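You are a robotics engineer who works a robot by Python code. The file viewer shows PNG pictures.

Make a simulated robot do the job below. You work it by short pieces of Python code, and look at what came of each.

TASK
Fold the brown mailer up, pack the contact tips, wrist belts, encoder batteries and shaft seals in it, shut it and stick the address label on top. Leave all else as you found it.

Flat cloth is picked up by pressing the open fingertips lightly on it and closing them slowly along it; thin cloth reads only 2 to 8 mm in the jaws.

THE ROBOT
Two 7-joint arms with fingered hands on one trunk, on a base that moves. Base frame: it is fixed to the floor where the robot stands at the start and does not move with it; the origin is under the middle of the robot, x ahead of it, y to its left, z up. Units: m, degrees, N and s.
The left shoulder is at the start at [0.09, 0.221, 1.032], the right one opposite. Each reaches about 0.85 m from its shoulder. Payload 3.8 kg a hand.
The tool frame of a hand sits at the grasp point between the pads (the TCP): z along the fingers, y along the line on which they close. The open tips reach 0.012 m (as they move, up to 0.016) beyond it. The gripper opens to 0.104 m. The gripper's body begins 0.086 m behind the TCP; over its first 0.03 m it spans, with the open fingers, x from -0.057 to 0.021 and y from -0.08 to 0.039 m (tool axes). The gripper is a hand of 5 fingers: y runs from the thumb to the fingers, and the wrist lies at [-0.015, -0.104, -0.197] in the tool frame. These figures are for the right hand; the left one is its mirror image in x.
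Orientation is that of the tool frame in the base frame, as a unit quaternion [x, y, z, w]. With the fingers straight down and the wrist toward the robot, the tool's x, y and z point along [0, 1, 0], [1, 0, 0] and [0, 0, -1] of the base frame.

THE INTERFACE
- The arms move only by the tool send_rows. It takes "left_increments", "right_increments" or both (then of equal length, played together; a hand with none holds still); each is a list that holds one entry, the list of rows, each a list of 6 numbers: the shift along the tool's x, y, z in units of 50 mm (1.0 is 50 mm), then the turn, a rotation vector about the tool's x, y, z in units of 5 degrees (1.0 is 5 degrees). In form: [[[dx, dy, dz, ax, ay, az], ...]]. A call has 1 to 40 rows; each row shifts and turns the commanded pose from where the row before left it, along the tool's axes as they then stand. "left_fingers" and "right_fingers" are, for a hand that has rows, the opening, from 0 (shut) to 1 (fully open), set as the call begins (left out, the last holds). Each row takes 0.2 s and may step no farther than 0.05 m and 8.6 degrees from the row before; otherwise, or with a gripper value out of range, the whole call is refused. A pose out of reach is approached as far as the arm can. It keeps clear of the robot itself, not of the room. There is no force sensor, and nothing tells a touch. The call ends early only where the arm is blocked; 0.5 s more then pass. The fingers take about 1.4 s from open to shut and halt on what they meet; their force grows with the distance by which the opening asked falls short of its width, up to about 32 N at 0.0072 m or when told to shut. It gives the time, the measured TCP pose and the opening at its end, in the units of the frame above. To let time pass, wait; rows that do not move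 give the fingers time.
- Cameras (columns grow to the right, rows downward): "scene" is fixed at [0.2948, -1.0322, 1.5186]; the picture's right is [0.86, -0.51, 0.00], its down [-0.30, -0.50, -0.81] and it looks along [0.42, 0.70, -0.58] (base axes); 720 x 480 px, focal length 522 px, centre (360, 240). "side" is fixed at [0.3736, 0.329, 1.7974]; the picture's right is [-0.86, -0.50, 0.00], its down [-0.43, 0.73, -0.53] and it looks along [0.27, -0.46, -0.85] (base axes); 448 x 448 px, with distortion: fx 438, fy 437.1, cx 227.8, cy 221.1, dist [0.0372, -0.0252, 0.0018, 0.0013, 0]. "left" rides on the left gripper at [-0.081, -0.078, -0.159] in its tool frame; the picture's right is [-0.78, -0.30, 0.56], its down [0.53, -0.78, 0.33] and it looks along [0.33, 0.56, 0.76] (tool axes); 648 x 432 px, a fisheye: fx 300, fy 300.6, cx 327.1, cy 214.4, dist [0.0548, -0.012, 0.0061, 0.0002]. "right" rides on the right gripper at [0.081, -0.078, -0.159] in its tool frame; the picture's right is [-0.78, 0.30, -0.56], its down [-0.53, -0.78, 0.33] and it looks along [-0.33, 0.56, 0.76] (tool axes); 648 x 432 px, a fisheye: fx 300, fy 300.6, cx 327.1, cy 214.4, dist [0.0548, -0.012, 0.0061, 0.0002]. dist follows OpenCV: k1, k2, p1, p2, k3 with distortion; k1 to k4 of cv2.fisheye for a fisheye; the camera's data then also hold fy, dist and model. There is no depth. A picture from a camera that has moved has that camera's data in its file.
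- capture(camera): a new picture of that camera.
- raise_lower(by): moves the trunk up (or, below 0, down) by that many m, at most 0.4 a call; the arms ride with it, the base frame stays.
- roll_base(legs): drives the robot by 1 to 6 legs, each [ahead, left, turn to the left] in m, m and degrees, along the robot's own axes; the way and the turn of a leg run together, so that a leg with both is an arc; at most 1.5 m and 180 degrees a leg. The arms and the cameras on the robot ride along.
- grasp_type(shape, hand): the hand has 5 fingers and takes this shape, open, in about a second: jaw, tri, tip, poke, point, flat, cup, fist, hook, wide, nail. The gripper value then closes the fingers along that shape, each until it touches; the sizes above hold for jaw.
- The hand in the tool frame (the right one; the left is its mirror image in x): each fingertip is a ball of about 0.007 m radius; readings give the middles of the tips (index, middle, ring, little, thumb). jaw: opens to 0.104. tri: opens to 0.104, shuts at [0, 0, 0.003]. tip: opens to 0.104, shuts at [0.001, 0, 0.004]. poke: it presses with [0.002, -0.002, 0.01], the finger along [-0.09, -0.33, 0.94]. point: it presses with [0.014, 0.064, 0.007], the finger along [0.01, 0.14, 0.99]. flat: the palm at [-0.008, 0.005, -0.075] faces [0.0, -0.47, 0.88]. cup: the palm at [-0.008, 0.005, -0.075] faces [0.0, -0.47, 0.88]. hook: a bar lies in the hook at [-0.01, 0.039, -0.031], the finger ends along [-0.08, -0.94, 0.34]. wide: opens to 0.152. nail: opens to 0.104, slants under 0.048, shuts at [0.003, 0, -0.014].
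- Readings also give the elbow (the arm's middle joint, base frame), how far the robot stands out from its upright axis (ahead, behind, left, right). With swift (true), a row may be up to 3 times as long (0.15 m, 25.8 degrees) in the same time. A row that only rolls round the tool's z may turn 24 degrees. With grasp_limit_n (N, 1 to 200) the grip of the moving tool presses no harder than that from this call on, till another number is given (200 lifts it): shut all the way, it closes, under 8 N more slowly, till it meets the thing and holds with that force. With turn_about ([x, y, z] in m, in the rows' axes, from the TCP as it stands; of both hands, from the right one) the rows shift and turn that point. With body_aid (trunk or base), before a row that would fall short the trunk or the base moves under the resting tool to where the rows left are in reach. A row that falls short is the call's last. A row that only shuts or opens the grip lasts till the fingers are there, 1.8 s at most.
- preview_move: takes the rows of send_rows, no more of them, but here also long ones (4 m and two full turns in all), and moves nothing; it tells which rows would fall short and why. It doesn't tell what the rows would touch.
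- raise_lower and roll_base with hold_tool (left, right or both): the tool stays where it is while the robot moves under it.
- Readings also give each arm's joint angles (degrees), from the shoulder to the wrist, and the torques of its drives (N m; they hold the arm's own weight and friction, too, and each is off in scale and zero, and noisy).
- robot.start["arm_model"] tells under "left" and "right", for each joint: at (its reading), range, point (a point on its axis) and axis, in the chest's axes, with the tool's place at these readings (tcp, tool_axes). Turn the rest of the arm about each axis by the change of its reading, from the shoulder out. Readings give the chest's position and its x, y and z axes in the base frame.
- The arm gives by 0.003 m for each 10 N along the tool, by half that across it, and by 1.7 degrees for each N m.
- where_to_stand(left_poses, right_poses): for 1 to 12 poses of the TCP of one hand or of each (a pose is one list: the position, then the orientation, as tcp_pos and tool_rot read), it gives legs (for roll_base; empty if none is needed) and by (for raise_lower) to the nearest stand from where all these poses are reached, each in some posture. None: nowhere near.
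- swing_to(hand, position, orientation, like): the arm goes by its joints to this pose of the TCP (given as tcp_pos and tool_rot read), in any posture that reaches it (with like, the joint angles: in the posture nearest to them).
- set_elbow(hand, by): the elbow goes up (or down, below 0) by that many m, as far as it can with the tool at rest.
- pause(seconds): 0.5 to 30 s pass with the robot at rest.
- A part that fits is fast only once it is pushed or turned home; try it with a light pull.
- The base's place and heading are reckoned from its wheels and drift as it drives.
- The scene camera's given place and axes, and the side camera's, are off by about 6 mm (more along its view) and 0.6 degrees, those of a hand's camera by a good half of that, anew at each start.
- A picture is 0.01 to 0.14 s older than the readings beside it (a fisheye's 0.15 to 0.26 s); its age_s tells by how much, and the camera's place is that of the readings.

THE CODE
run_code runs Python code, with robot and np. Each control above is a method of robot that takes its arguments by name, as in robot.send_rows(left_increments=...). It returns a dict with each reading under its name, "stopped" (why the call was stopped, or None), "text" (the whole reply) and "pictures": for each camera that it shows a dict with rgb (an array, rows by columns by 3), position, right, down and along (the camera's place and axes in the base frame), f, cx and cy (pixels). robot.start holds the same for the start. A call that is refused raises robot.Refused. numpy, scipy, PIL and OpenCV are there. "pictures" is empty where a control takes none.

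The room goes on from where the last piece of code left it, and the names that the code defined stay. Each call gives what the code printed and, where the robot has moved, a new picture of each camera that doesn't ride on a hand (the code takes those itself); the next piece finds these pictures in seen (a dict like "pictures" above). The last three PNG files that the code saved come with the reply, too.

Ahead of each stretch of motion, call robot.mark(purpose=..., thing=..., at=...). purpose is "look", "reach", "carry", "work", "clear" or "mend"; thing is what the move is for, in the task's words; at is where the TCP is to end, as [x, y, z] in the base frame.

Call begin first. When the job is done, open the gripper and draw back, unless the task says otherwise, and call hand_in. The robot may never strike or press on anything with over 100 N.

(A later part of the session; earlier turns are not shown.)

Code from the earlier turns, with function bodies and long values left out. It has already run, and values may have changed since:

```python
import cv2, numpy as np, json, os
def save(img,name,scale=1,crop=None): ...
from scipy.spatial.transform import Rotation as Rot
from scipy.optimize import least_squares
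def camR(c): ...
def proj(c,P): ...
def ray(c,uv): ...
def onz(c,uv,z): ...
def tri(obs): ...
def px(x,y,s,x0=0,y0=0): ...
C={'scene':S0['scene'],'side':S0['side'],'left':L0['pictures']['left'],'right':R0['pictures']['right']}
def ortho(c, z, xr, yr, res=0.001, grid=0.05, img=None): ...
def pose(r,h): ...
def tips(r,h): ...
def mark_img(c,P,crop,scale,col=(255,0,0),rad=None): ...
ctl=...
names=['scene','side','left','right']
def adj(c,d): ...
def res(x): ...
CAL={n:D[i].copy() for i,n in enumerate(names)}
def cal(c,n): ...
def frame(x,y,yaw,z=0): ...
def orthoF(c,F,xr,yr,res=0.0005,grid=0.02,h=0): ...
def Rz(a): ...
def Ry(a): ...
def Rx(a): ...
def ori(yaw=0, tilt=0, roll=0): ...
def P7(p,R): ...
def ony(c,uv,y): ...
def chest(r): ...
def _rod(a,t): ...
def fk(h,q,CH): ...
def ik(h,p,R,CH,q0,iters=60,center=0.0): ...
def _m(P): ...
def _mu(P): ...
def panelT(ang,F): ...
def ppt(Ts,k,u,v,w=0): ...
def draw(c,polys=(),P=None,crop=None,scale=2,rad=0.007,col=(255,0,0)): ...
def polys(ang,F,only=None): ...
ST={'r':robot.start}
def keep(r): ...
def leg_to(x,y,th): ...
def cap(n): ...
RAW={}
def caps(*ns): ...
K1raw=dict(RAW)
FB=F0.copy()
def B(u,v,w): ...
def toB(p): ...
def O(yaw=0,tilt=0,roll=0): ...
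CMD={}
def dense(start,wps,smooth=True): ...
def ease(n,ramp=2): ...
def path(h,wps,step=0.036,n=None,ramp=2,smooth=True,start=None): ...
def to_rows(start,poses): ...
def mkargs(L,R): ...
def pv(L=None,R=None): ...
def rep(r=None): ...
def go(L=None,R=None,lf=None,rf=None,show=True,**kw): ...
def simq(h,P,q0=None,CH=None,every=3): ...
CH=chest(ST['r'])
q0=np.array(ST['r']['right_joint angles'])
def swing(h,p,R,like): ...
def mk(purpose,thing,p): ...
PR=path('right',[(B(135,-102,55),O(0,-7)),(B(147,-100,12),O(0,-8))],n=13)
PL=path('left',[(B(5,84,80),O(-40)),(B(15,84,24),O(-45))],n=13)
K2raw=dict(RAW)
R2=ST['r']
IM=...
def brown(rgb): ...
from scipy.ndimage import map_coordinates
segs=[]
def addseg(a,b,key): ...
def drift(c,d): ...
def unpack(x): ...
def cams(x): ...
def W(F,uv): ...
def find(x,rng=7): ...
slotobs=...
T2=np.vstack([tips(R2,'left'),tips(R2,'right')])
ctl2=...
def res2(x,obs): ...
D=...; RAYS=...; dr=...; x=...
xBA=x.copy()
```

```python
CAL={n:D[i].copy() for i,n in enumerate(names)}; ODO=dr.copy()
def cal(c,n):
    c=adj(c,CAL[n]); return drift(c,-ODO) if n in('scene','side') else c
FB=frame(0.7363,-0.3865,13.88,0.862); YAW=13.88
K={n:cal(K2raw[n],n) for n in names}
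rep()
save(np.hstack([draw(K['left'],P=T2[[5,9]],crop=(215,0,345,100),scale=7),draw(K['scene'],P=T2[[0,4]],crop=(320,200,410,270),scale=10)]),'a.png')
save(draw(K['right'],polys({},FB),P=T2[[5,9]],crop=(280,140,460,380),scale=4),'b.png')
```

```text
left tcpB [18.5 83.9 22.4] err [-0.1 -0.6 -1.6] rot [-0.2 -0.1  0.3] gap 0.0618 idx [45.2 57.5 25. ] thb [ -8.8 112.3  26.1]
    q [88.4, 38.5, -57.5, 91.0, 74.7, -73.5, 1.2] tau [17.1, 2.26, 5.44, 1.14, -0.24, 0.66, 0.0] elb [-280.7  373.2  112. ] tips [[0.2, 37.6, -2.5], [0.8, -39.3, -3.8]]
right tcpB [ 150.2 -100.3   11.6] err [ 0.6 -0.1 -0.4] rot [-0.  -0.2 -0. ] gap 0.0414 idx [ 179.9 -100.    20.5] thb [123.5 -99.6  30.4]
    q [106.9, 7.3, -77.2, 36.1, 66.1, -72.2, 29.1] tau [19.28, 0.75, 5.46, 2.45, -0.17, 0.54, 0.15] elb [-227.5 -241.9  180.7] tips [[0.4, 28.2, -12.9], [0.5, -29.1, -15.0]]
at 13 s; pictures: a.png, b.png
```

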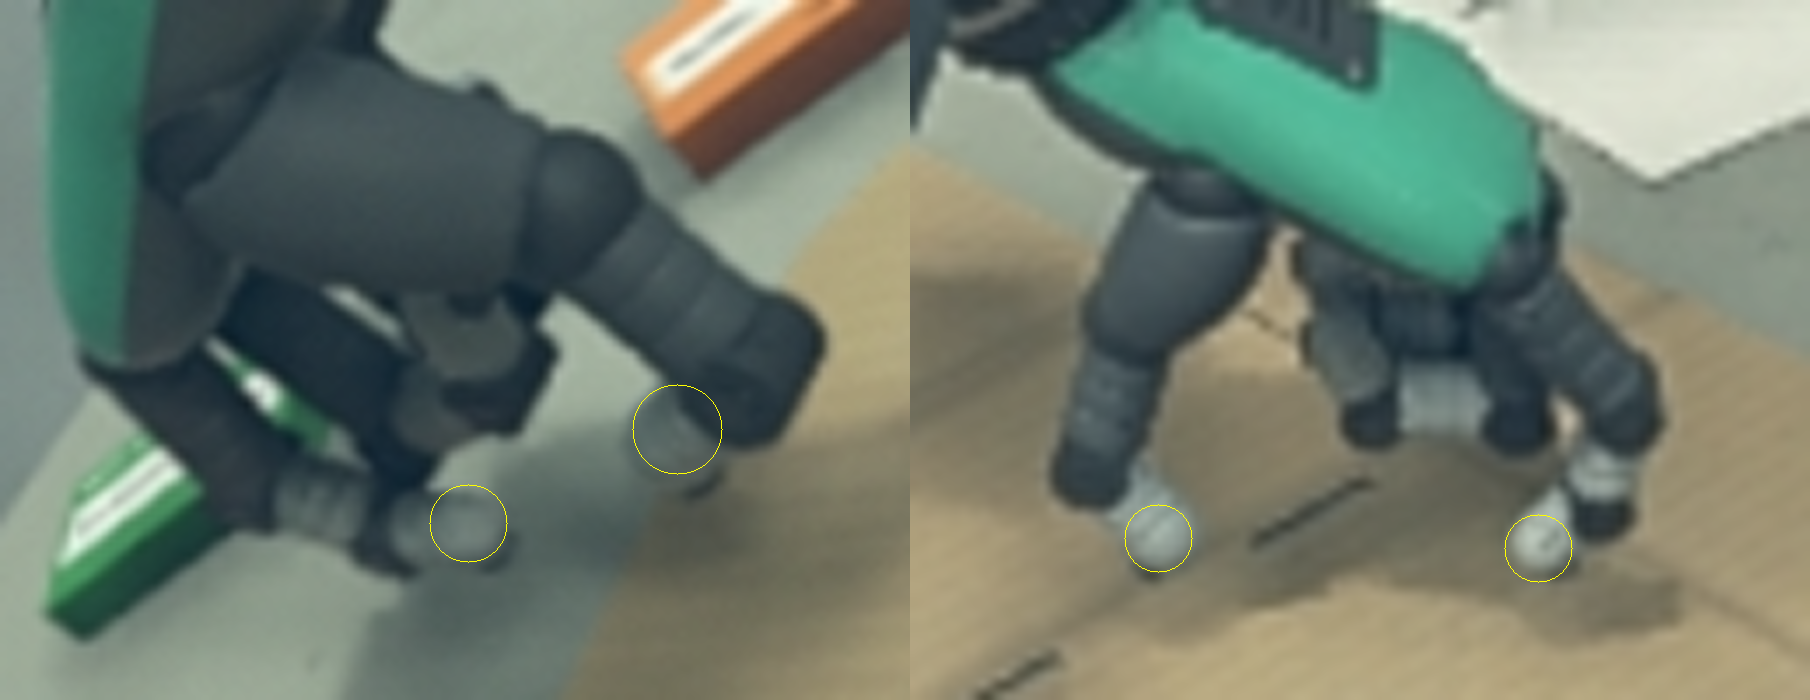

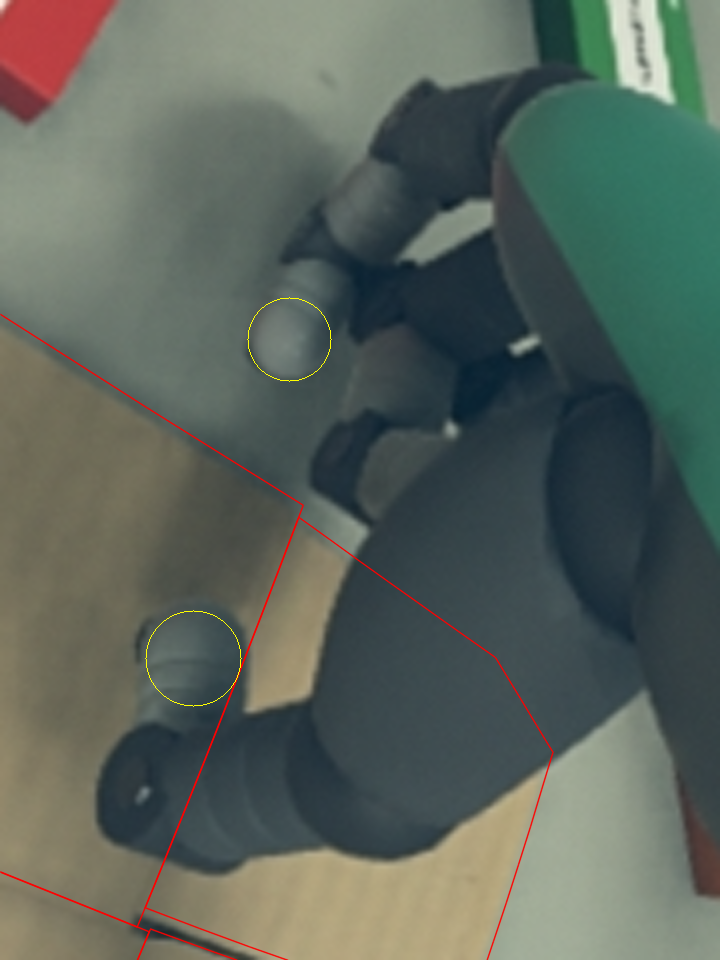

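```python
def sh(h,du=0,dv=0,dw=0): return (CMD[h][0]+FB[:3,:3]@np.array([du,dv,dw])/1000,CMD[h][1])
mk('work','brown mailer',sh('right',-3,0,-15)[0])
r=go(path('left',[sh('left',0,0,-19.5)],n=4),path('right',[sh('right',-3,0,-15)],n=4))
K=caps('left','right')
TT=np.vstack([tips(r,'left'),tips(r,'right')])
save(np.hstack([draw(K['left'],P=TT[[5,9]],crop=(215,0,345,120),scale=6),draw(K['right'],polys({},FB),P=TT[[5,9]],crop=(280,170,460,350),scale=4)]),'a.png')
```

```text
["left joints allow a turn about the tool's z of: [80.0, -160.0]", "right joints allow a turn about the tool's z of: [30.0, -30.0]"]
left tcpB [18.5 84.3  5.9] err [-0.1 -0.2  1.4] rot [-0.1 -0.1  0.3] gap 0.0618 idx [45.2 57.9  8.5] thb [ -9.4 113.   10.3]
    q [86.5, 38.8, -58.0, 91.4, 73.5, -71.9, 1.1] tau [14.49, 0.85, 3.31, 0.55, -0.29, 0.16, -0.01] elb [-281.2  375.2  107.1] tips [[0.2, 37.6, -2.5], [0.6, -40.0, -4.5]]
right tcpB [147.2 -99.9  -2.9] err [0.6 0.2 0.1] rot [-0.  -0.2 -0. ] gap 0.0414 idx [176.9 -99.7   6. ] thb [120.4 -99.3  15.9]
    q [105.2, 9.1, -77.4, 39.4, 65.1, -71.5, 30.8] tau [18.4, 0.31, 6.02, 1.97, -0.05, 0.6, 0.07] elb [-229.5 -246.2  170. ] tips [[0.4, 28.2, -12.9], [0.5, -29.1, -15.0]]
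at 14 s; pictures: scene, side, a.png
```

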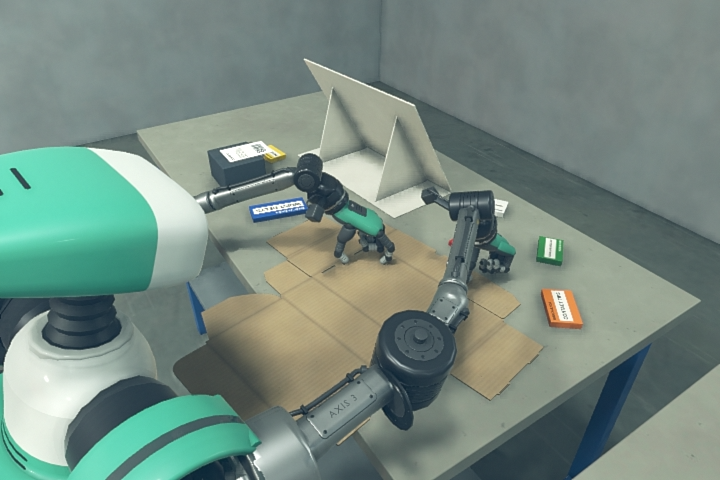

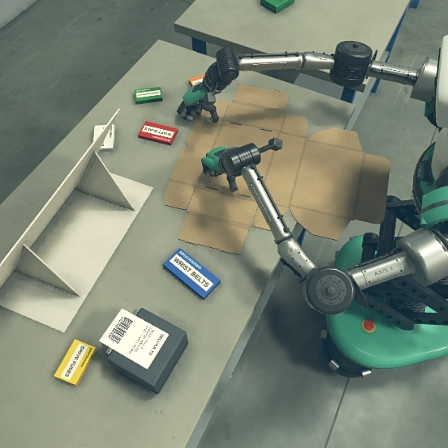

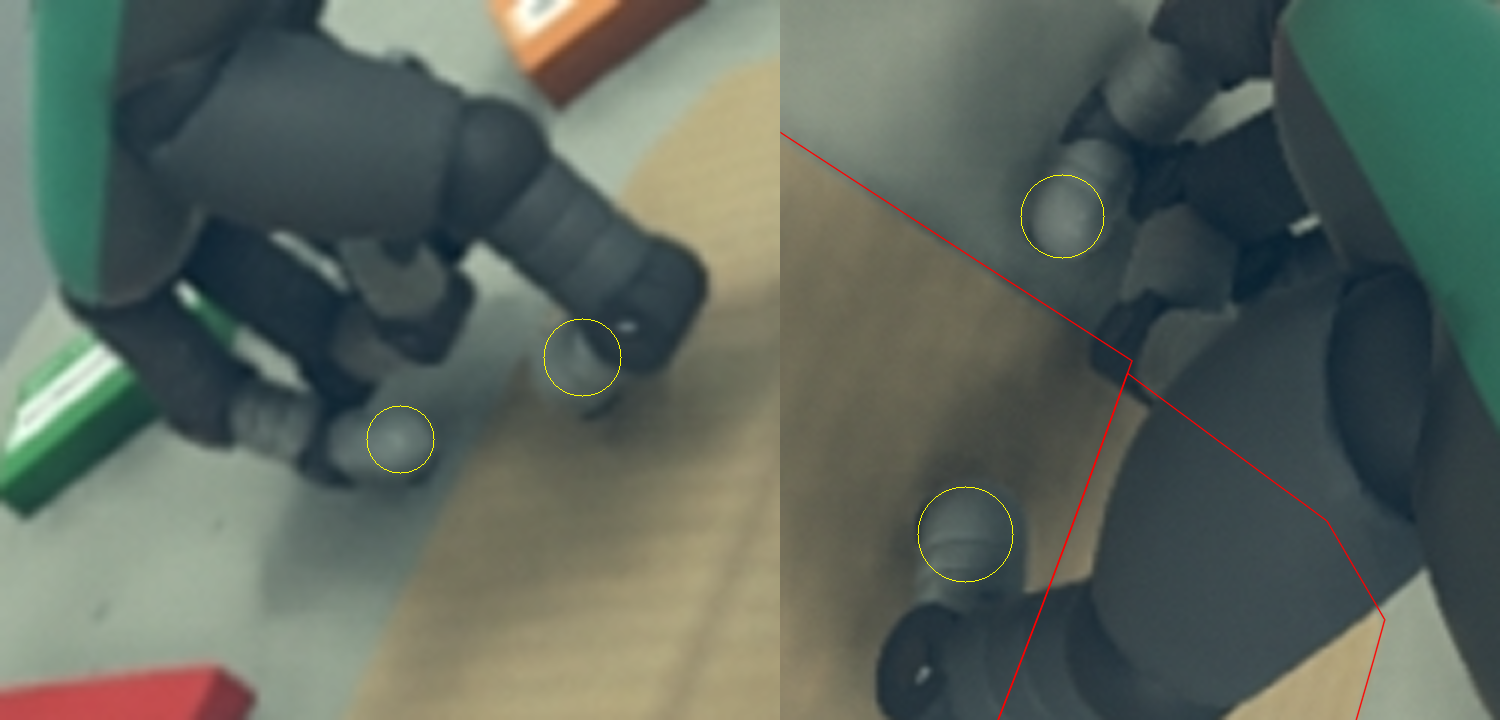

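```python
def look2(ang,cl=(215,0,345,120),cr=(280,170,460,350),sl=6,sr=4):
    global K
    K=caps('left','right'); r=ST['r']; TT=np.vstack([tips(r,'left'),tips(r,'right')])[[0,4,5,9]]
    save(np.hstack([draw(K['left'],P=TT,crop=cl,scale=sl),draw(K['right'],polys(ang,FB),P=TT,crop=cr,scale=sr)]),'a.png')
mk('work','brown mailer',sh('right',-15,0,-1.2)[0])
r=go(None,path('right',[sh('right',-3,0,-1.2),sh('right',-15,0,-1.2)],n=6))
look2({})
```

```text
["right joints allow a turn about the tool's z of: [40.0, -40.0]"]
left tcpB [19.  85.7  5.4] err [0.5 1.2 0.9] rot [0.2 0.1 0.4] gap 0.0624 idx [45.8 59.3  7.8] thb [ -8.7 113.6  10.2]
    q [86.6, 38.7, -58.1, 91.3, 73.6, -72.1, 1.1] tau [13.75, 1.19, 3.4, -0.02, -0.31, 0.05, -0.09] elb [-283.7  373.7  103.8] tips [[0.2, 37.6, -2.5], [0.2, -39.3, -4.7]]
right tcpB [ 131.5 -101.2   -3.5] err [-0.2 -1.   0.7] rot [-0.  -0.2 -0. ] gap 0.0427 idx [ 162.1 -101.     5.5] thb [ 104.7 -100.5   15.3]
    q [105.2, 14.0, -79.9, 48.9, 66.0, -72.6, 35.8] tau [17.82, 0.25, 6.89, 2.47, 0.07, 0.33, 0.12] elb [-230.9 -275.   173. ] tips [[0.3, 29.1, -13.1], [0.5, -29.1, -15.0]]
at 16 s; pictures: scene, side, a.png
```

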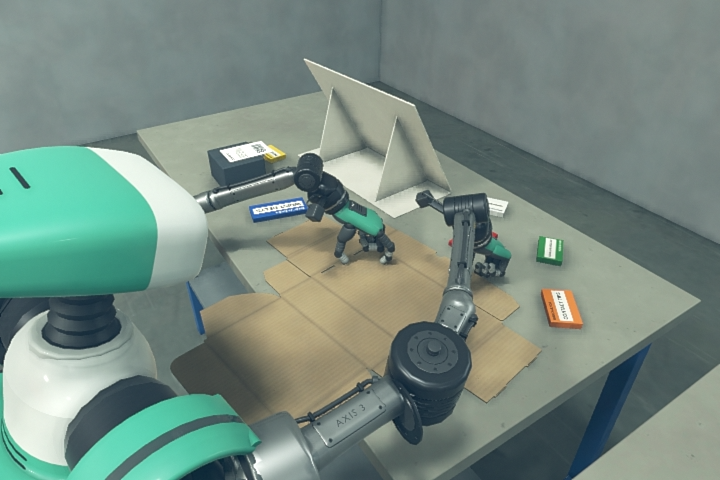

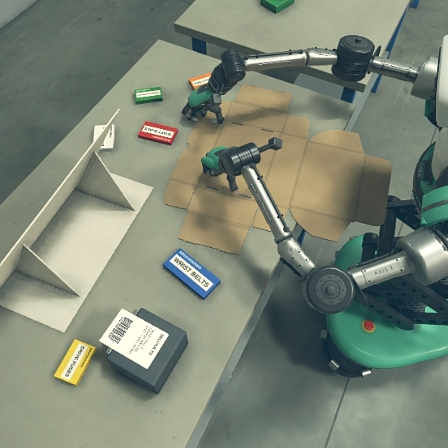

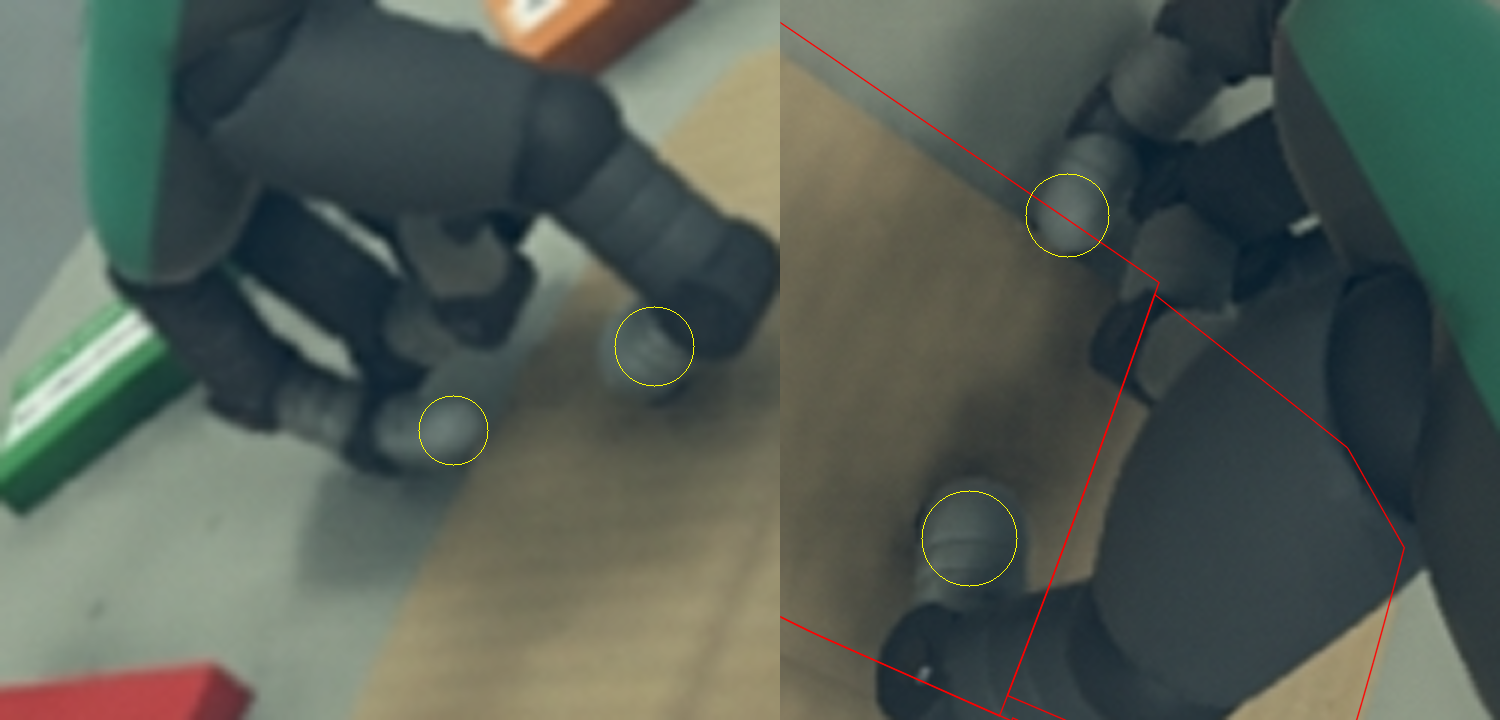

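```python
def fitflat(K,cams_,keys=None,rng=9,F=None,verbose=True):
    F=FB if F is None else F
    y=np.array([F[0,3],F[1,3],np.degrees(np.arctan2(F[1,0],F[0,0]))]); off=xBA[31:40]
    for it in range(3):
        F=frame(*y,0.862); rows=[]
        for n in cams_:
            c=K[n]; b=cv2.GaussianBlur(brown(c['rgb']),(0,0),0.6); lum=c['rgb'].astype(np.float32).mean(2); H,Wd=b.shape
            for si,(A,Bq,nn,key) in enumerate(segs):
                if keys is not None and not keys(A,key): continue
                for t in np.linspace(0,1,max(2,int(np.linalg.norm(Bq-A)/8))):
                    p=A+(Bq-A)*t; ss=np.arange(-rng-3,rng+3.01,0.25); Pw=W(F,p+np.outer(ss+off[key],nn)); uv=proj(c,Pw)
                    if uv.min()<3 or uv[:,0].max()>Wd-4 or uv[:,1].max()>H-4 or ((Pw[0]-c['position'])@c['along'])<0.03: continue
                    v=map_coordinates(b,[uv[:,1],uv[:,0]],order=1); l=map_coordinates(lum,[uv[:,1],uv[:,0]],order=1)
                    hi,lo=v[:6].mean(),v[-6:].mean()
                    if hi-lo<0.08 or hi<0.1 or l[-6:].mean()<70 or l[:6].mean()<70 or l.min()<0.75*min(l[0],l[-1]): continue
                    k=np.argmax(v<(hi+lo)/2); rows.append([nn[0],nn[1],-p[1]*nn[0]+p[0]*nn[1],ss[k]])
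        rows=np.array(rows); o=least_squares(lambda d:rows[:,:3]@(d*[1,1,0.01])-rows[:,3],np.zeros(3),loss='cauchy')
        y=y+np.r_[F[:2,:2]@o.x[:2]/1000,np.degrees(o.x[2]*0.01)]; rng=max(5,rng*0.7)
    if verbose: print('fit',y,len(rows),'mad',np.median(np.abs(o.fun)).round(2))
    return y
def setFB(y):
    global FB,YAW
    FB=frame(y[0],y[1],y[2],0.862); YAW=float(y[2])
K=caps('left','right','scene','side'); setFB(fitflat(K,names,rng=16)); rep()
mk('work','brown mailer',sh('right',-2.5,0,16)[0])
r=go(None,path('right',[sh('right',-0.8,0,7),sh('right',-2.5,0,16)],n=6))
look2({'front':10})
```

```text
fit [ 0.7335 -0.3871 12.8939] 247 mad 0.35
left tcpB [20.4 86.   5.4] err [0.5 1.3 0.9] rot [0.2 0.1 0.4] gap 0.0624 idx [47.7 60.1  7.8] thb [ -7.7 113.4  10.2]
    q [86.6, 38.7, -58.1, 91.3, 73.6, -72.1, 1.1] tau [13.75, 1.19, 3.4, -0.02, -0.31, 0.05, -0.09] elb [-287.2  368.7  103.8] tips [[0.2, 37.6, -2.5], [0.2, -39.3, -4.7]]
right tcpB [136.1 -98.9  -3.5] err [-0.2 -1.   0.7] rot [-0.  -0.2 -0. ] gap 0.0427 idx [166.7 -98.2   5.5] thb [109.3 -98.7  15.3]
    q [105.2, 14.0, -79.9, 48.9, 66.0, -72.6, 35.8] tau [17.82, 0.25, 6.89, 2.47, 0.07, 0.33, 0.12] elb [-223.3 -279.   173. ] tips [[0.3, 29.1, -13.1], [0.5, -29.1, -15.0]]
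["right joints allow a turn about the tool's z of: [40.0, -40.0]"]
left tcpB [19.9 86.1  4.9] err [-0.   1.4  0.4] rot [0.2 0.1 0.4] gap 0.0621 idx [47.2 60.2  7.3] thb [ -8.2 113.5   9.7]
    q [86.6, 38.7, -58.1, 91.3, 73.5, -72.1, 1.1] tau [13.85, 1.36, 3.58, 1.17, -0.32, 0.5, -0.1] elb [-287.2  368.7  103.8] tips [[0.2, 37.6, -2.5], [0.2, -39.3, -4.7]]
right tcpB [132.1 -96.8  12.5] err [-1.7  1.1  0.7] rot [-0.  -0.2 -0. ] gap 0.0414 idx [161.8 -94.3  22.2] thb [105.3 -96.6  31.3]
    q [106.4, 14.3, -79.2, 49.9, 66.3, -74.4, 35.9] tau [19.06, 0.91, 7.32, 2.18, -0.12, 0.51, 0.13] elb [-226.1 -277.8  178.5] tips [[2.1, 28.2, -13.7], [0.5, -29.1, -15.0]]
at 17 s; pictures: scene, side, a.png
```

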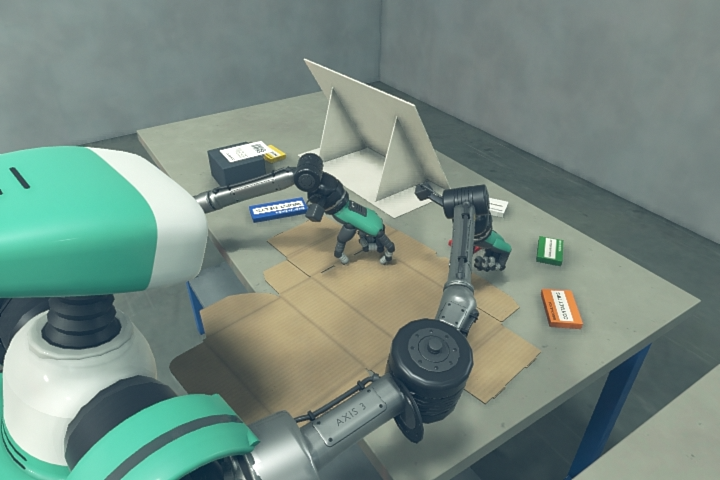

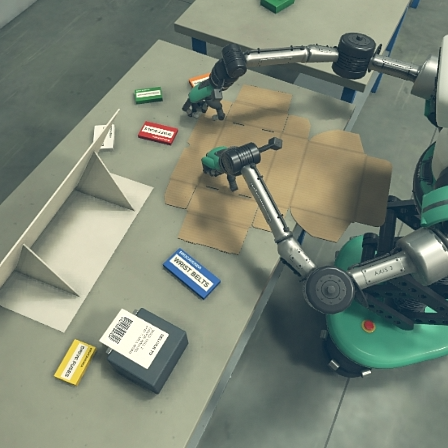

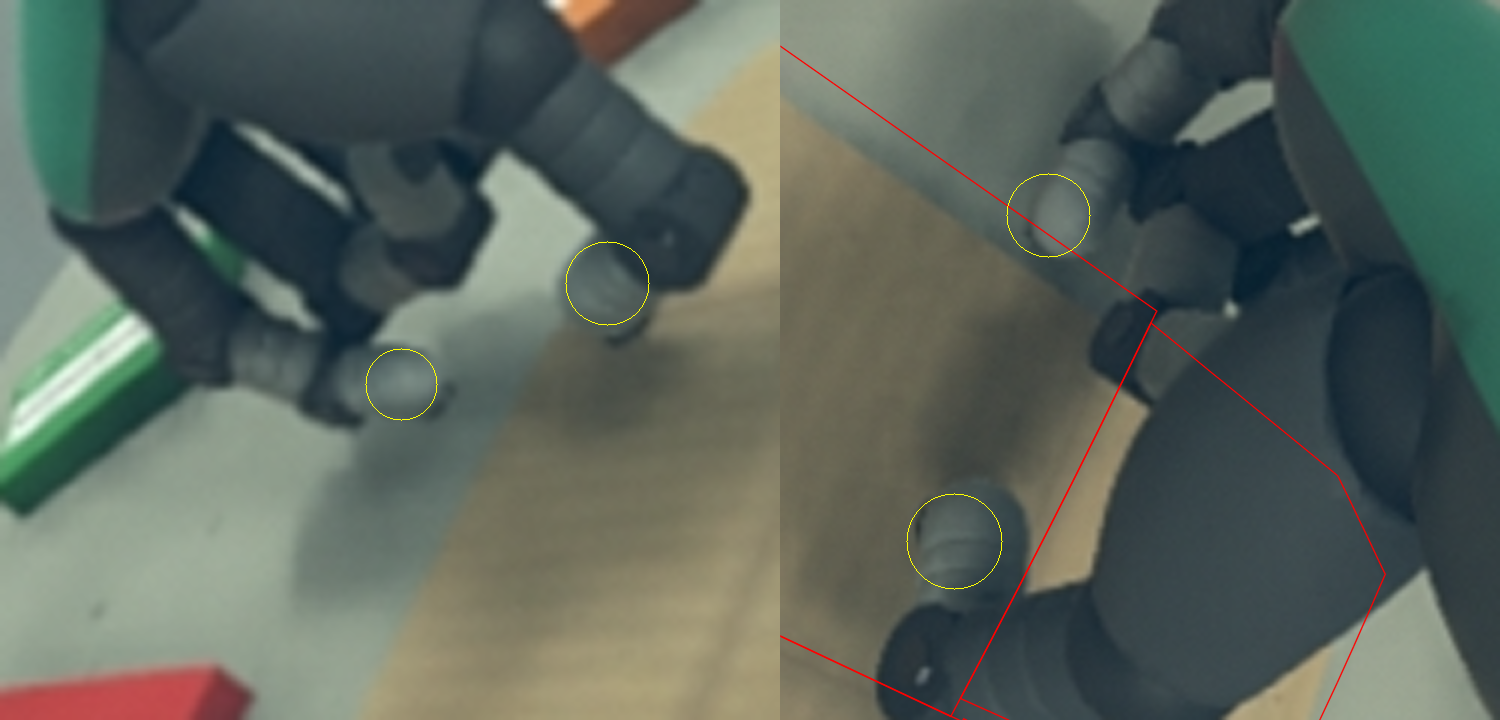

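```python
def virt(c,target,half=0.04,size=700):
    a=np.asarray(target)-c['position']; d=np.linalg.norm(a); a/=d
    rt=np.cross(a,[0,0,1.]); rt/=np.linalg.norm(rt); dn=np.cross(a,rt); f=size/2/(half/d)
    j,i=np.meshgrid(np.arange(size),np.arange(size))
    P=c['position']+a+np.outer((j.ravel()-size/2)/f,rt)+np.outer((i.ravel()-size/2)/f,dn)
    uv=proj(c,P).astype(np.float32)
    im=cv2.remap(c['rgb'],uv[:,0].reshape(size,size),uv[:,1].reshape(size,size),cv2.INTER_CUBIC)
    return dict(position=c['position'],right=rt,down=dn,along=a,f=f,cx=size/2,cy=size/2,rgb=im)
def bright(im,g=0.7): return (255*(im/255.)**g).astype(np.uint8)
K=caps('left','right','scene','side'); setFB(fitflat(K,names,rng=8,keys=lambda A,k:A[0]<85)); rep()
r=ST['r']; TT=tips(r,'right')[[0,4]]
a=virt(K['left'],TT[0]+[-0.015,0,0],0.05); b=virt(K['right'],TT[0],0.04)
save(bright(np.hstack([draw(a,polys({},FB),P=TT,scale=1),draw(b,polys({},FB),P=TT,scale=1)])),'a.png')
save(draw(K['left'],polys({},FB)),'b.png')
```

```text
fit [ 0.7326 -0.3874 12.5452] 149 mad 0.26
left tcpB [20.3 86.4  4.9] err [-0.   1.4  0.4] rot [0.2 0.1 0.4] gap 0.0621 idx [47.7 60.6  7.3] thb [ -8.  113.6   9.7]
    q [86.6, 38.7, -58.1, 91.3, 73.5, -72.1, 1.1] tau [13.85, 1.36, 3.58, 1.17, -0.32, 0.5, -0.1] elb [-288.6  367.1  103.8] tips [[0.2, 37.6, -2.5], [0.2, -39.3, -4.7]]
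right tcpB [133.6 -95.9  12.5] err [-1.7  1.1  0.7] rot [-0.  -0.2 -0. ] gap 0.0414 idx [163.3 -93.2  22.2] thb [106.8 -95.8  31.3]
    q [106.4, 14.3, -79.2, 49.9, 66.3, -74.4, 35.9] tau [19.06, 0.91, 7.32, 2.18, -0.12, 0.51, 0.13] elb [-223.5 -279.1  178.5] tips [[2.1, 28.2, -13.7], [0.5, -29.1, -15.0]]
at 17 s; pictures: a.png, b.png
```

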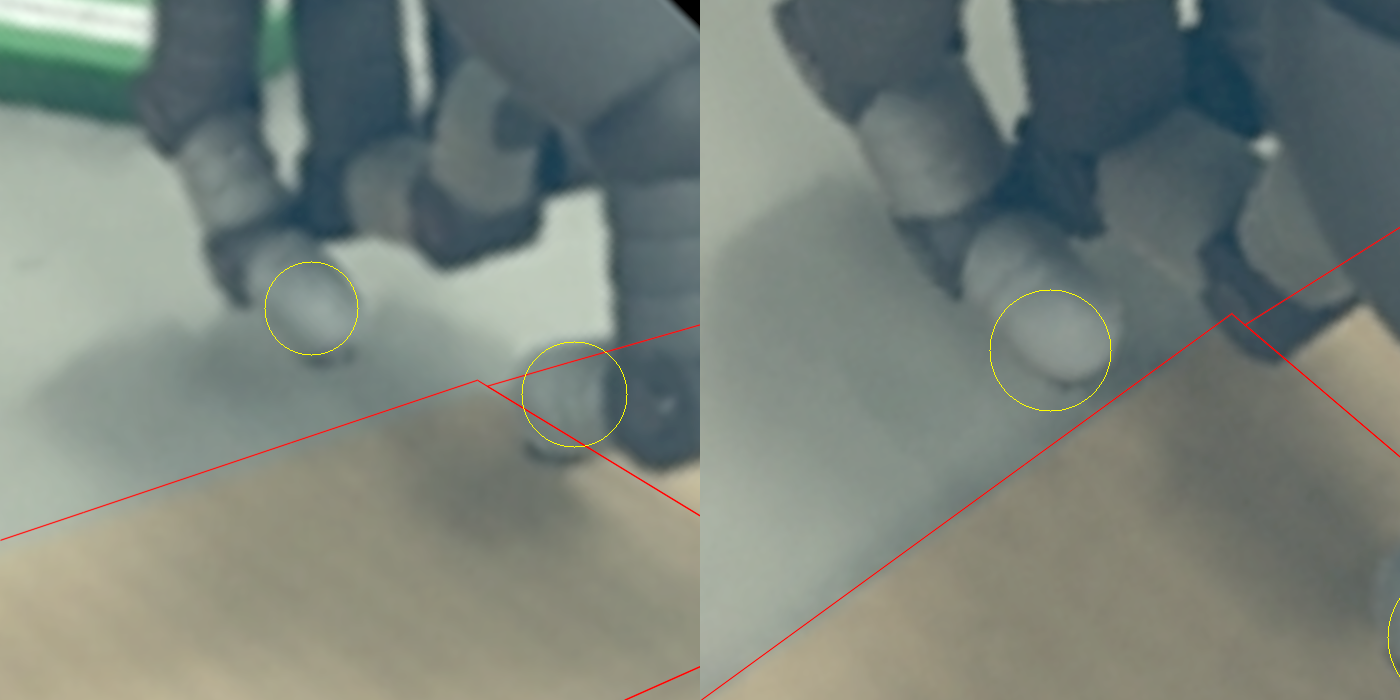

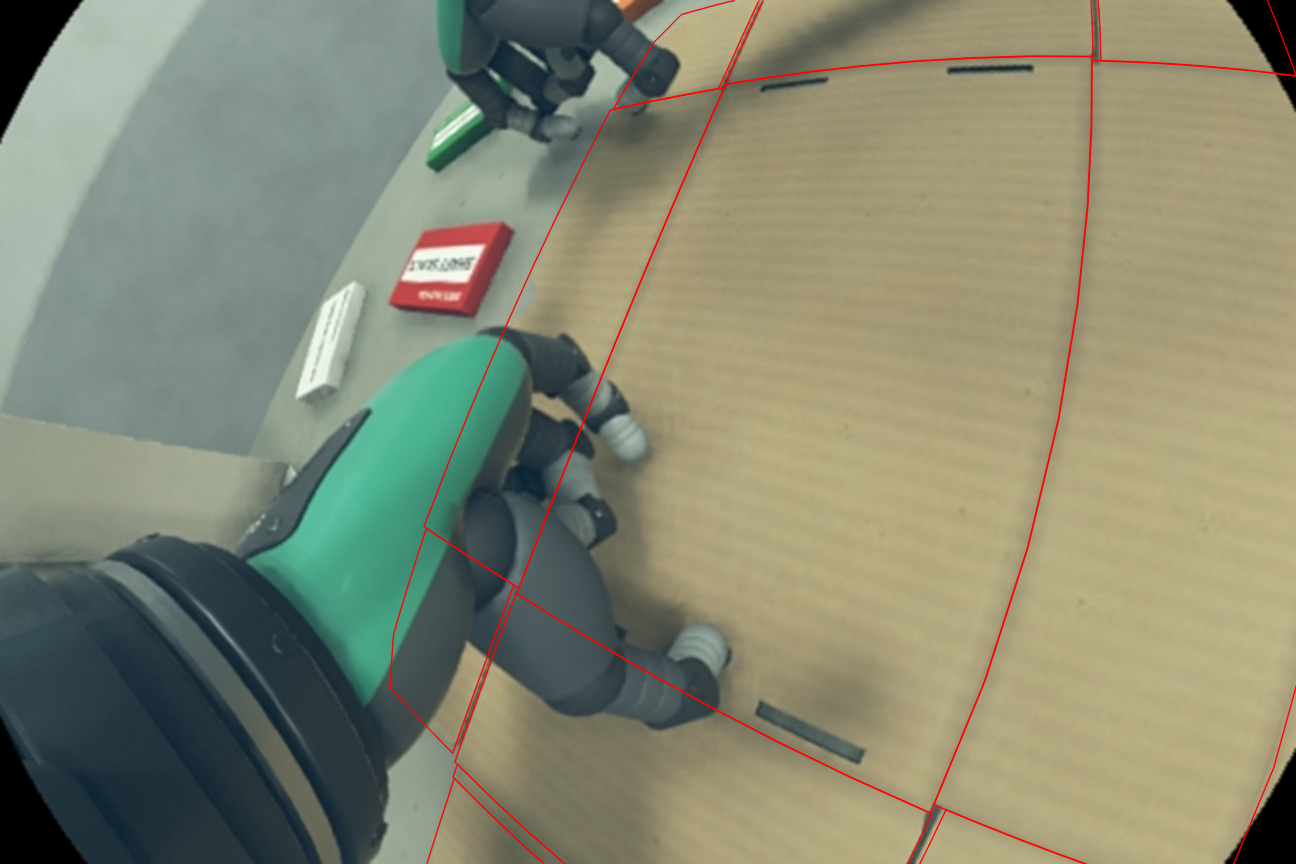

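```python
mk('mend','brown mailer',B(146,-90,0))
r=go(path('left',[sh('left',0,0,-3)],n=6),path('right',[(B(143,-92,12),O(0,-5)),(B(146,-90,0),O(0,-5))],n=6),rf=0.48)
def look3(ang,h='right',half=0.04,name='a.png'):
    global K
    K=caps('left','right'); r=ST['r']; TT=tips(r,h)[[0,4]]; o='left' if h=='right' else 'right'
    a=virt(K[o],TT[0]*0.8+TT[1]*0.2,half*1.2,600); b=virt(K[h],TT[0],half,600)
    save(bright(np.hstack([draw(a,polys(ang,FB),P=TT,scale=1),draw(b,polys(ang,FB),P=TT,scale=1)])),name)
look3({})
```

```text
["left joints allow a turn about the tool's z of: [80.0, -160.0]", "right joints allow a turn about the tool's z of: [40.0, -40.0]"]
left tcpB [19.1 85.3  5.7] err [-1.3  0.3  4.2] rot [0.2 0.2 0.4] gap 0.0622 idx [47.1 58.9  7.7] thb [ -9.2 112.6  10.6]
    q [86.6, 38.7, -58.1, 91.3, 73.5, -72.2, 1.2] tau [12.21, 1.26, 2.34, -0.65, -0.49, 0.05, -0.13] elb [-288.6  367.1  103.8] tips [[0.1, 38.5, -2.2], [0.2, -39.3, -4.7]]
right tcpB [146.1 -88.5   0.6] err [0.1 1.5 0.6] rot [0.2 0.1 0. ] gap 0.0496 idx [179.5 -87.3   9.9] thb [114.2 -87.6  16.6]
    q [105.2, 12.8, -79.8, 48.4, 63.5, -70.9, 38.0] tau [18.19, -0.06, 6.99, 1.76, -0.15, 0.67, 0.08] elb [-222.1 -270.3  171.3] tips [[1.2, 32.5, -12.2], [1.0, -33.2, -13.1]]
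at 20 s; pictures: scene, side, a.png
```

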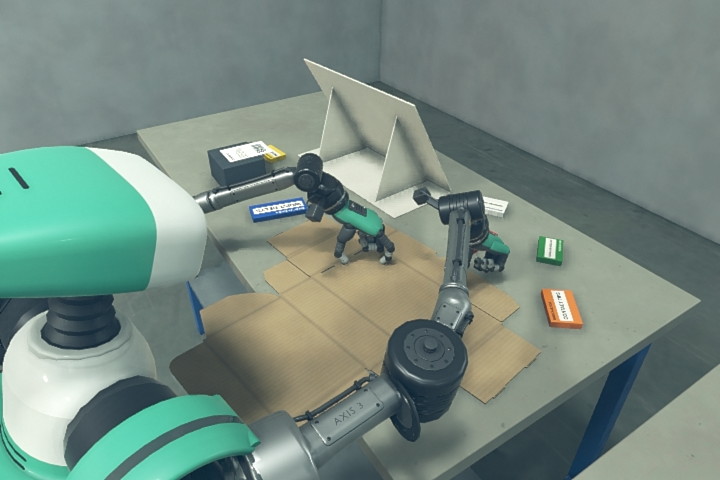

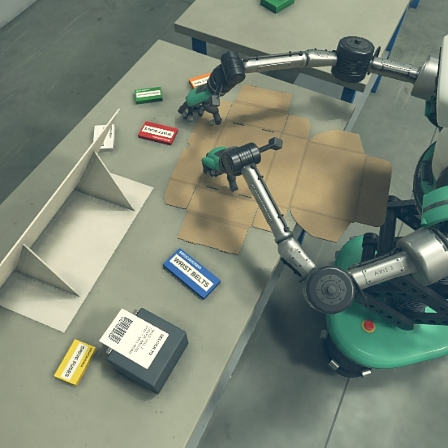

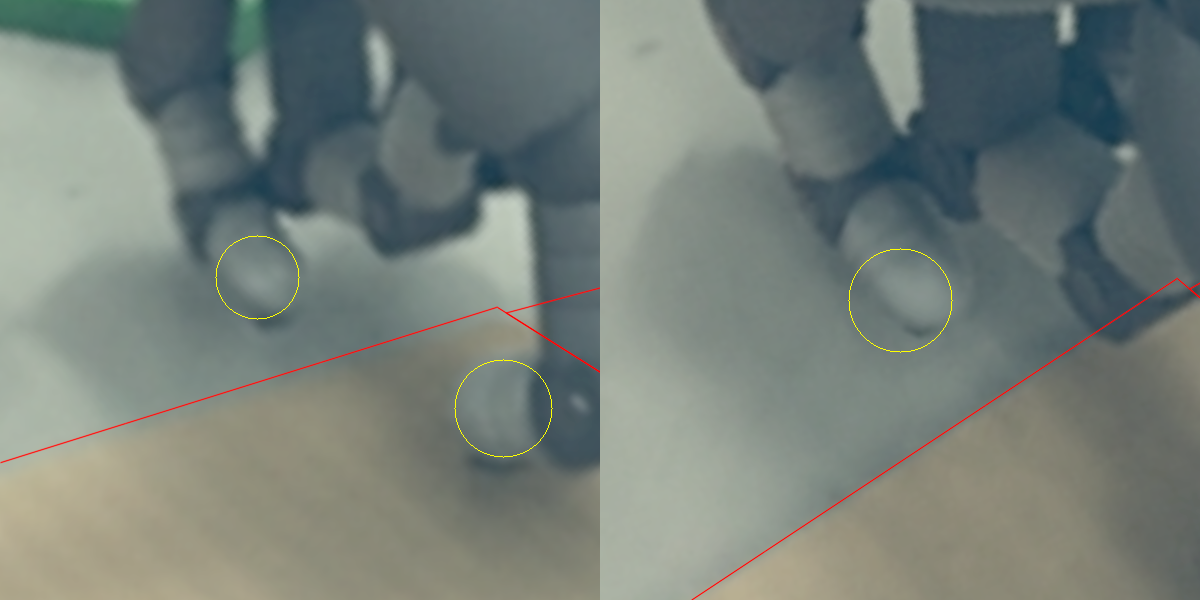

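```python
mk('mend','brown mailer',B(142,-90,-6))
r=go(None,path('right',[(B(142,-90,-6),O(0,-5))],n=3))
look3({})
```

```text
["right joints allow a turn about the tool's z of: [40.0, -50.0]"]
left tcpB [19.1 85.3  5.7] err [-1.3  0.3  4.2] rot [0.3 0.1 0.4] gap 0.0622 idx [47.1 58.9  7.7] thb [ -9.2 112.5  10.6]
    q [86.6, 38.7, -58.1, 91.3, 73.5, -72.1, 1.1] tau [11.95, 1.66, 2.64, -0.33, -0.48, 0.21, -0.19] elb [-288.6  367.1  103.8] tips [[0.1, 38.5, -2.2], [0.2, -39.3, -4.7]]
right tcpB [144.1 -90.9  -3.5] err [ 2.1 -0.9  2.5] rot [ 0.  -0.1 -0.1] gap 0.05 idx [177.5 -89.8   5.9] thb [112.1 -89.9  12.4]
    q [104.5, 13.9, -80.0, 50.5, 62.9, -70.8, 39.2] tau [16.93, 0.47, 6.52, 1.86, -0.06, 0.37, 0.1] elb [-221.  -277.8  168.1] tips [[1.2, 32.5, -12.2], [1.0, -33.2, -13.1]]
at 21 s; pictures: scene, side, a.png
```

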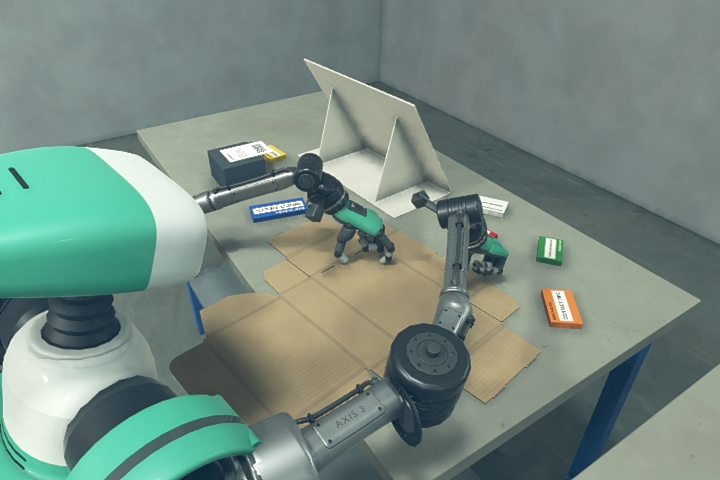

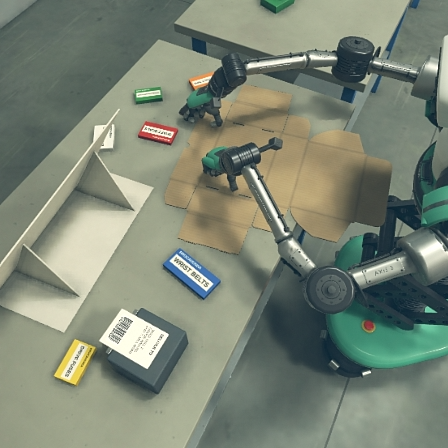

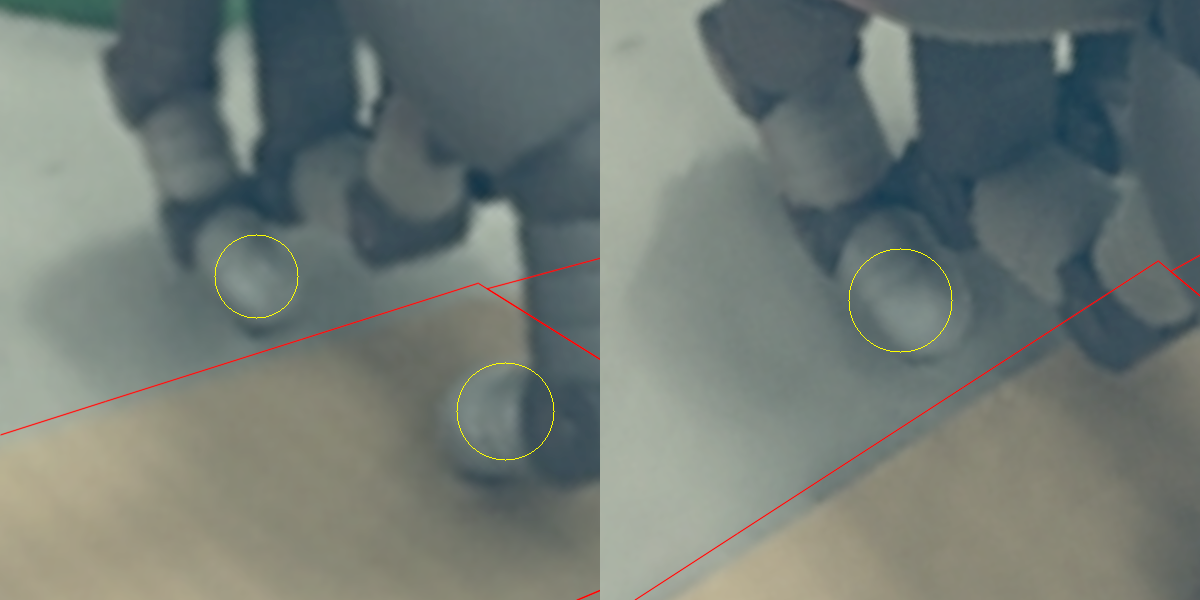

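```python
mk('work','brown mailer',B(127.5,-90,4))
r=go(None,path('right',[(B(140,-90,-6.6),O(0,-5)),(B(128.5,-90,-6.6),O(0,-5))],n=6))
look3({},name='a.png')
r=go(None,path('right',[(B(127.5,-90,4),O(0,-5))],n=4))
look3({'front':6},name='b.png')
```

```text
["right joints allow a turn about the tool's z of: [50.0, -60.0]"]
left tcpB [19.1 85.3  6.1] err [-1.3  0.3  4.6] rot [ 0.  -0.1  0.3] gap 0.0631 idx [46.5 58.9  9.1] thb [ -9.2 112.6  10.8]
    q [86.5, 38.8, -58.0, 91.4, 73.5, -71.9, 1.1] tau [12.27, 1.23, 1.86, -0.22, -0.44, -0.13, -0.15] elb [-287.1  369.9  104.5] tips [[-0.2, 38.1, -3.0], [0.2, -39.3, -4.7]]
right tcpB [129.8 -90.2  -2.7] err [ 1.3 -0.2  3.9] rot [ 0.3 -0.4 -0. ] gap 0.0504 idx [164.2 -90.2   5.8] thb [ 97.8 -89.3  13. ]
    q [104.0, 17.1, -80.0, 57.4, 61.9, -72.0, 42.7] tau [13.92, -0.27, 5.37, 1.91, 0.56, -0.74, -0.03] elb [-223.  -292.7  163.9] tips [[0.1, 33.6, -11.2], [1.0, -33.2, -13.1]]
["right joints allow a turn about the tool's z of: [50.0, -60.0]"]
left tcpB [19.3 85.5  5.6] err [-1.1  0.5  4.1] rot [ 0.3 -0.   0.2] gap 0.0619 idx [47.4 58.9  9.5] thb [ -8.9 112.8  10.4]
    q [87.5, 39.1, -59.1, 91.3, 74.1, -71.7, 1.3] tau [12.37, 1.93, 2.21, 0.0, -0.41, 0.24, -0.17] elb [-285.7  371.3  109.1] tips [[0.2, 38.7, -4.0], [0.2, -39.3, -4.7]]
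right tcpB [127.  -89.9   4.6] err [-0.5  0.1  0.6] rot [0.1 0.2 0. ] gap 0.0504 idx [159.6 -88.9  13.9] thb [ 95.1 -88.9  20.7]
    q [106.1, 17.3, -81.9, 57.5, 64.4, -72.5, 42.8] tau [18.37, 1.09, 7.86, 1.62, -0.31, 0.45, 0.15] elb [-225.1 -294.6  173. ] tips [[1.0, 31.6, -12.2], [1.0, -33.2, -13.1]]
at 24 s; pictures: scene, side, a.png, b.png
```

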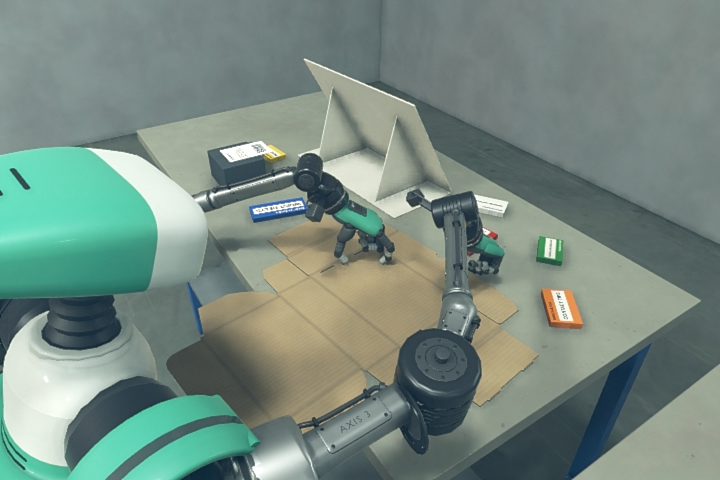

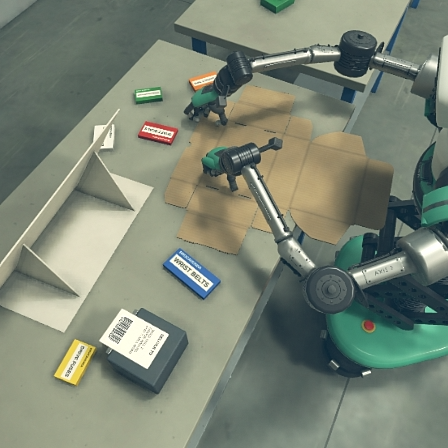

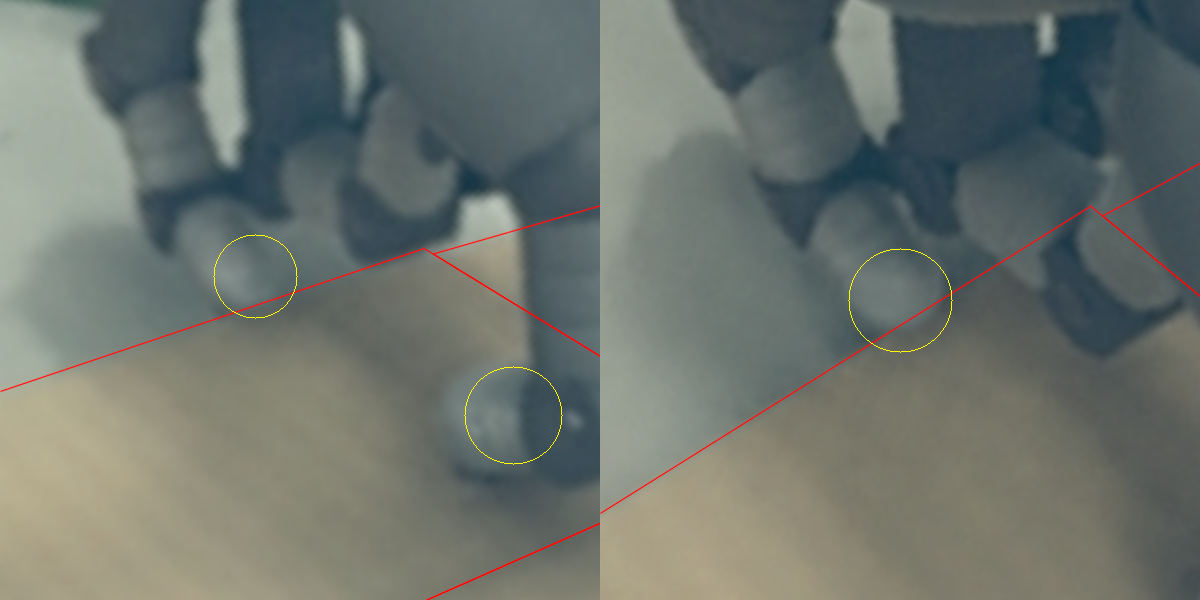

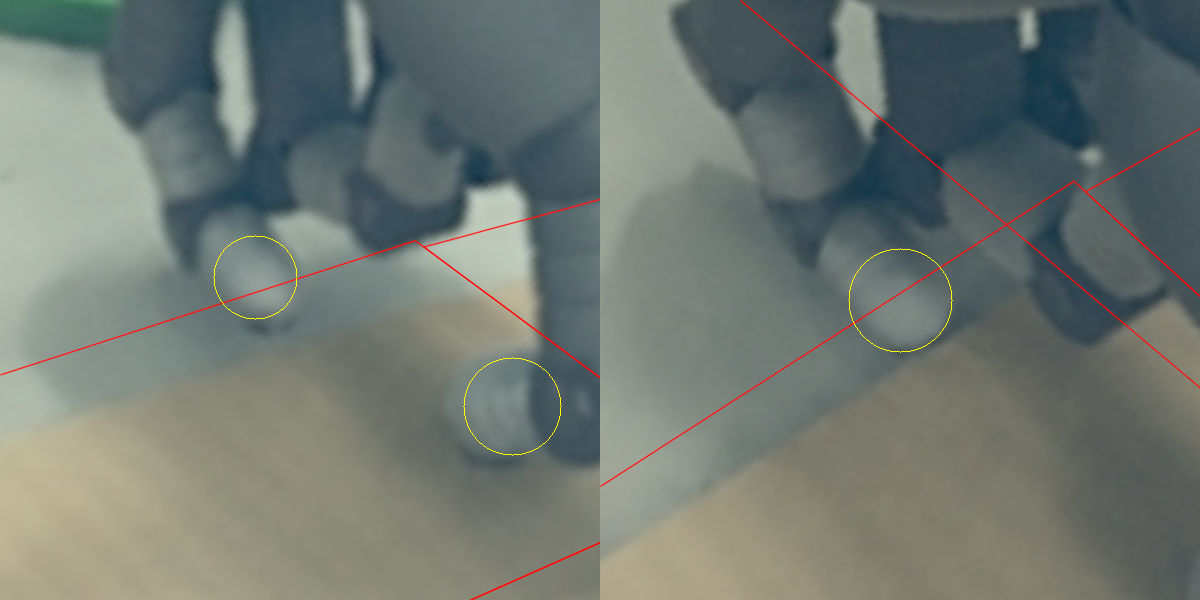

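```python
def force(h,q,dtau,pt=None,CH=None):
    p,R,pts,ax=fk(h,q,chest(ST['r']) if CH is None else CH); pt=p if pt is None else pt
    J=np.cross(ax,pt-pts); w=1/np.array([.5,.5,.5,.4,.12,.12,.08])
    Fw=np.linalg.lstsq(J*w[:,None],-np.array(dtau)*w,rcond=None)[0]
    return (Fw@FB[:3,:3]).round(1)
qa=[104.0,17.1,-80.0,57.4,61.9,-72.0,42.7]
print('force on right finger',force('right',qa,np.array([13.92,-0.27,5.37,1.91,0.56,-0.74,-0.03])-[18.37,1.09,7.86,1.62,-0.31,0.45,0.15],B(162,-90,0)))
print('first try',force('right',[105.2,14.0,-79.9,48.9,66.0,-72.6,35.8],np.array([17.82,0.25,6.89,2.47,0.07,0.33,0.12])-[18.7,0.6,7.2,2.0,-0.15,0.55,0.13],B(162,-90,0)))
print('left',force('left',[86.5,38.8,-58.0,91.4,73.5,-71.9,1.1],np.array([12.27,1.23,1.86,-0.22,-0.44,-0.13,-0.15])-[17.1,2.26,5.44,1.14,-0.24,0.66,0.0]))
K=caps('left','right','scene','side'); old=FB.copy(); setFB(fitflat(K,names,rng=14,keys=lambda A,k:A[0]<85)); rep()
print(toB(old@np.array([.1633,-.09,0,1])[:4][:,None].ravel()[:4] if False else (old@np.array([.1633,-.09,0,1]))[:3]))
save(draw(K['right'],polys({},FB)),'b.png')
```

```text
force on right finger [ 4.3 -0.1  5.7]
first try [ 1.1 -0.4  1. ]
left [-1.2  1.   9.5]
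fit [ 0.7293 -0.3878 11.224 ] 153 mad 0.37
left tcpB [20.6 85.6  5.6] err [-1.1  0.4  4.1] rot [ 0.3 -0.   0.2] gap 0.0619 idx [49.3 59.6  9.5] thb [ -8.3 112.2  10.4]
    q [87.5, 39.1, -59.1, 91.3, 74.1, -71.7, 1.3] tau [12.37, 1.93, 2.21, 0.0, -0.41, 0.24, -0.17] elb [-290.9  364.2  109.1] tips [[0.2, 38.7, -4.0], [0.2, -39.3, -4.7]]
right tcpB [132.3 -87.3   4.6] err [-0.5  0.1  0.6] rot [0.1 0.2 0. ] gap 0.0504 idx [164.9 -85.5  13.9] thb [100.4 -87.1  20.7]
    q [106.1, 17.3, -81.9, 57.5, 64.4, -72.5, 42.8] tau [18.37, 1.09, 7.86, 1.62, -0.31, 0.45, 0.15] elb [-214.9 -300.1  173. ] tips [[1.0, 31.6, -12.2], [1.0, -33.2, -13.1]]
[168.6 -86.5   0. ]
at 24 s; pictures: b.png
```

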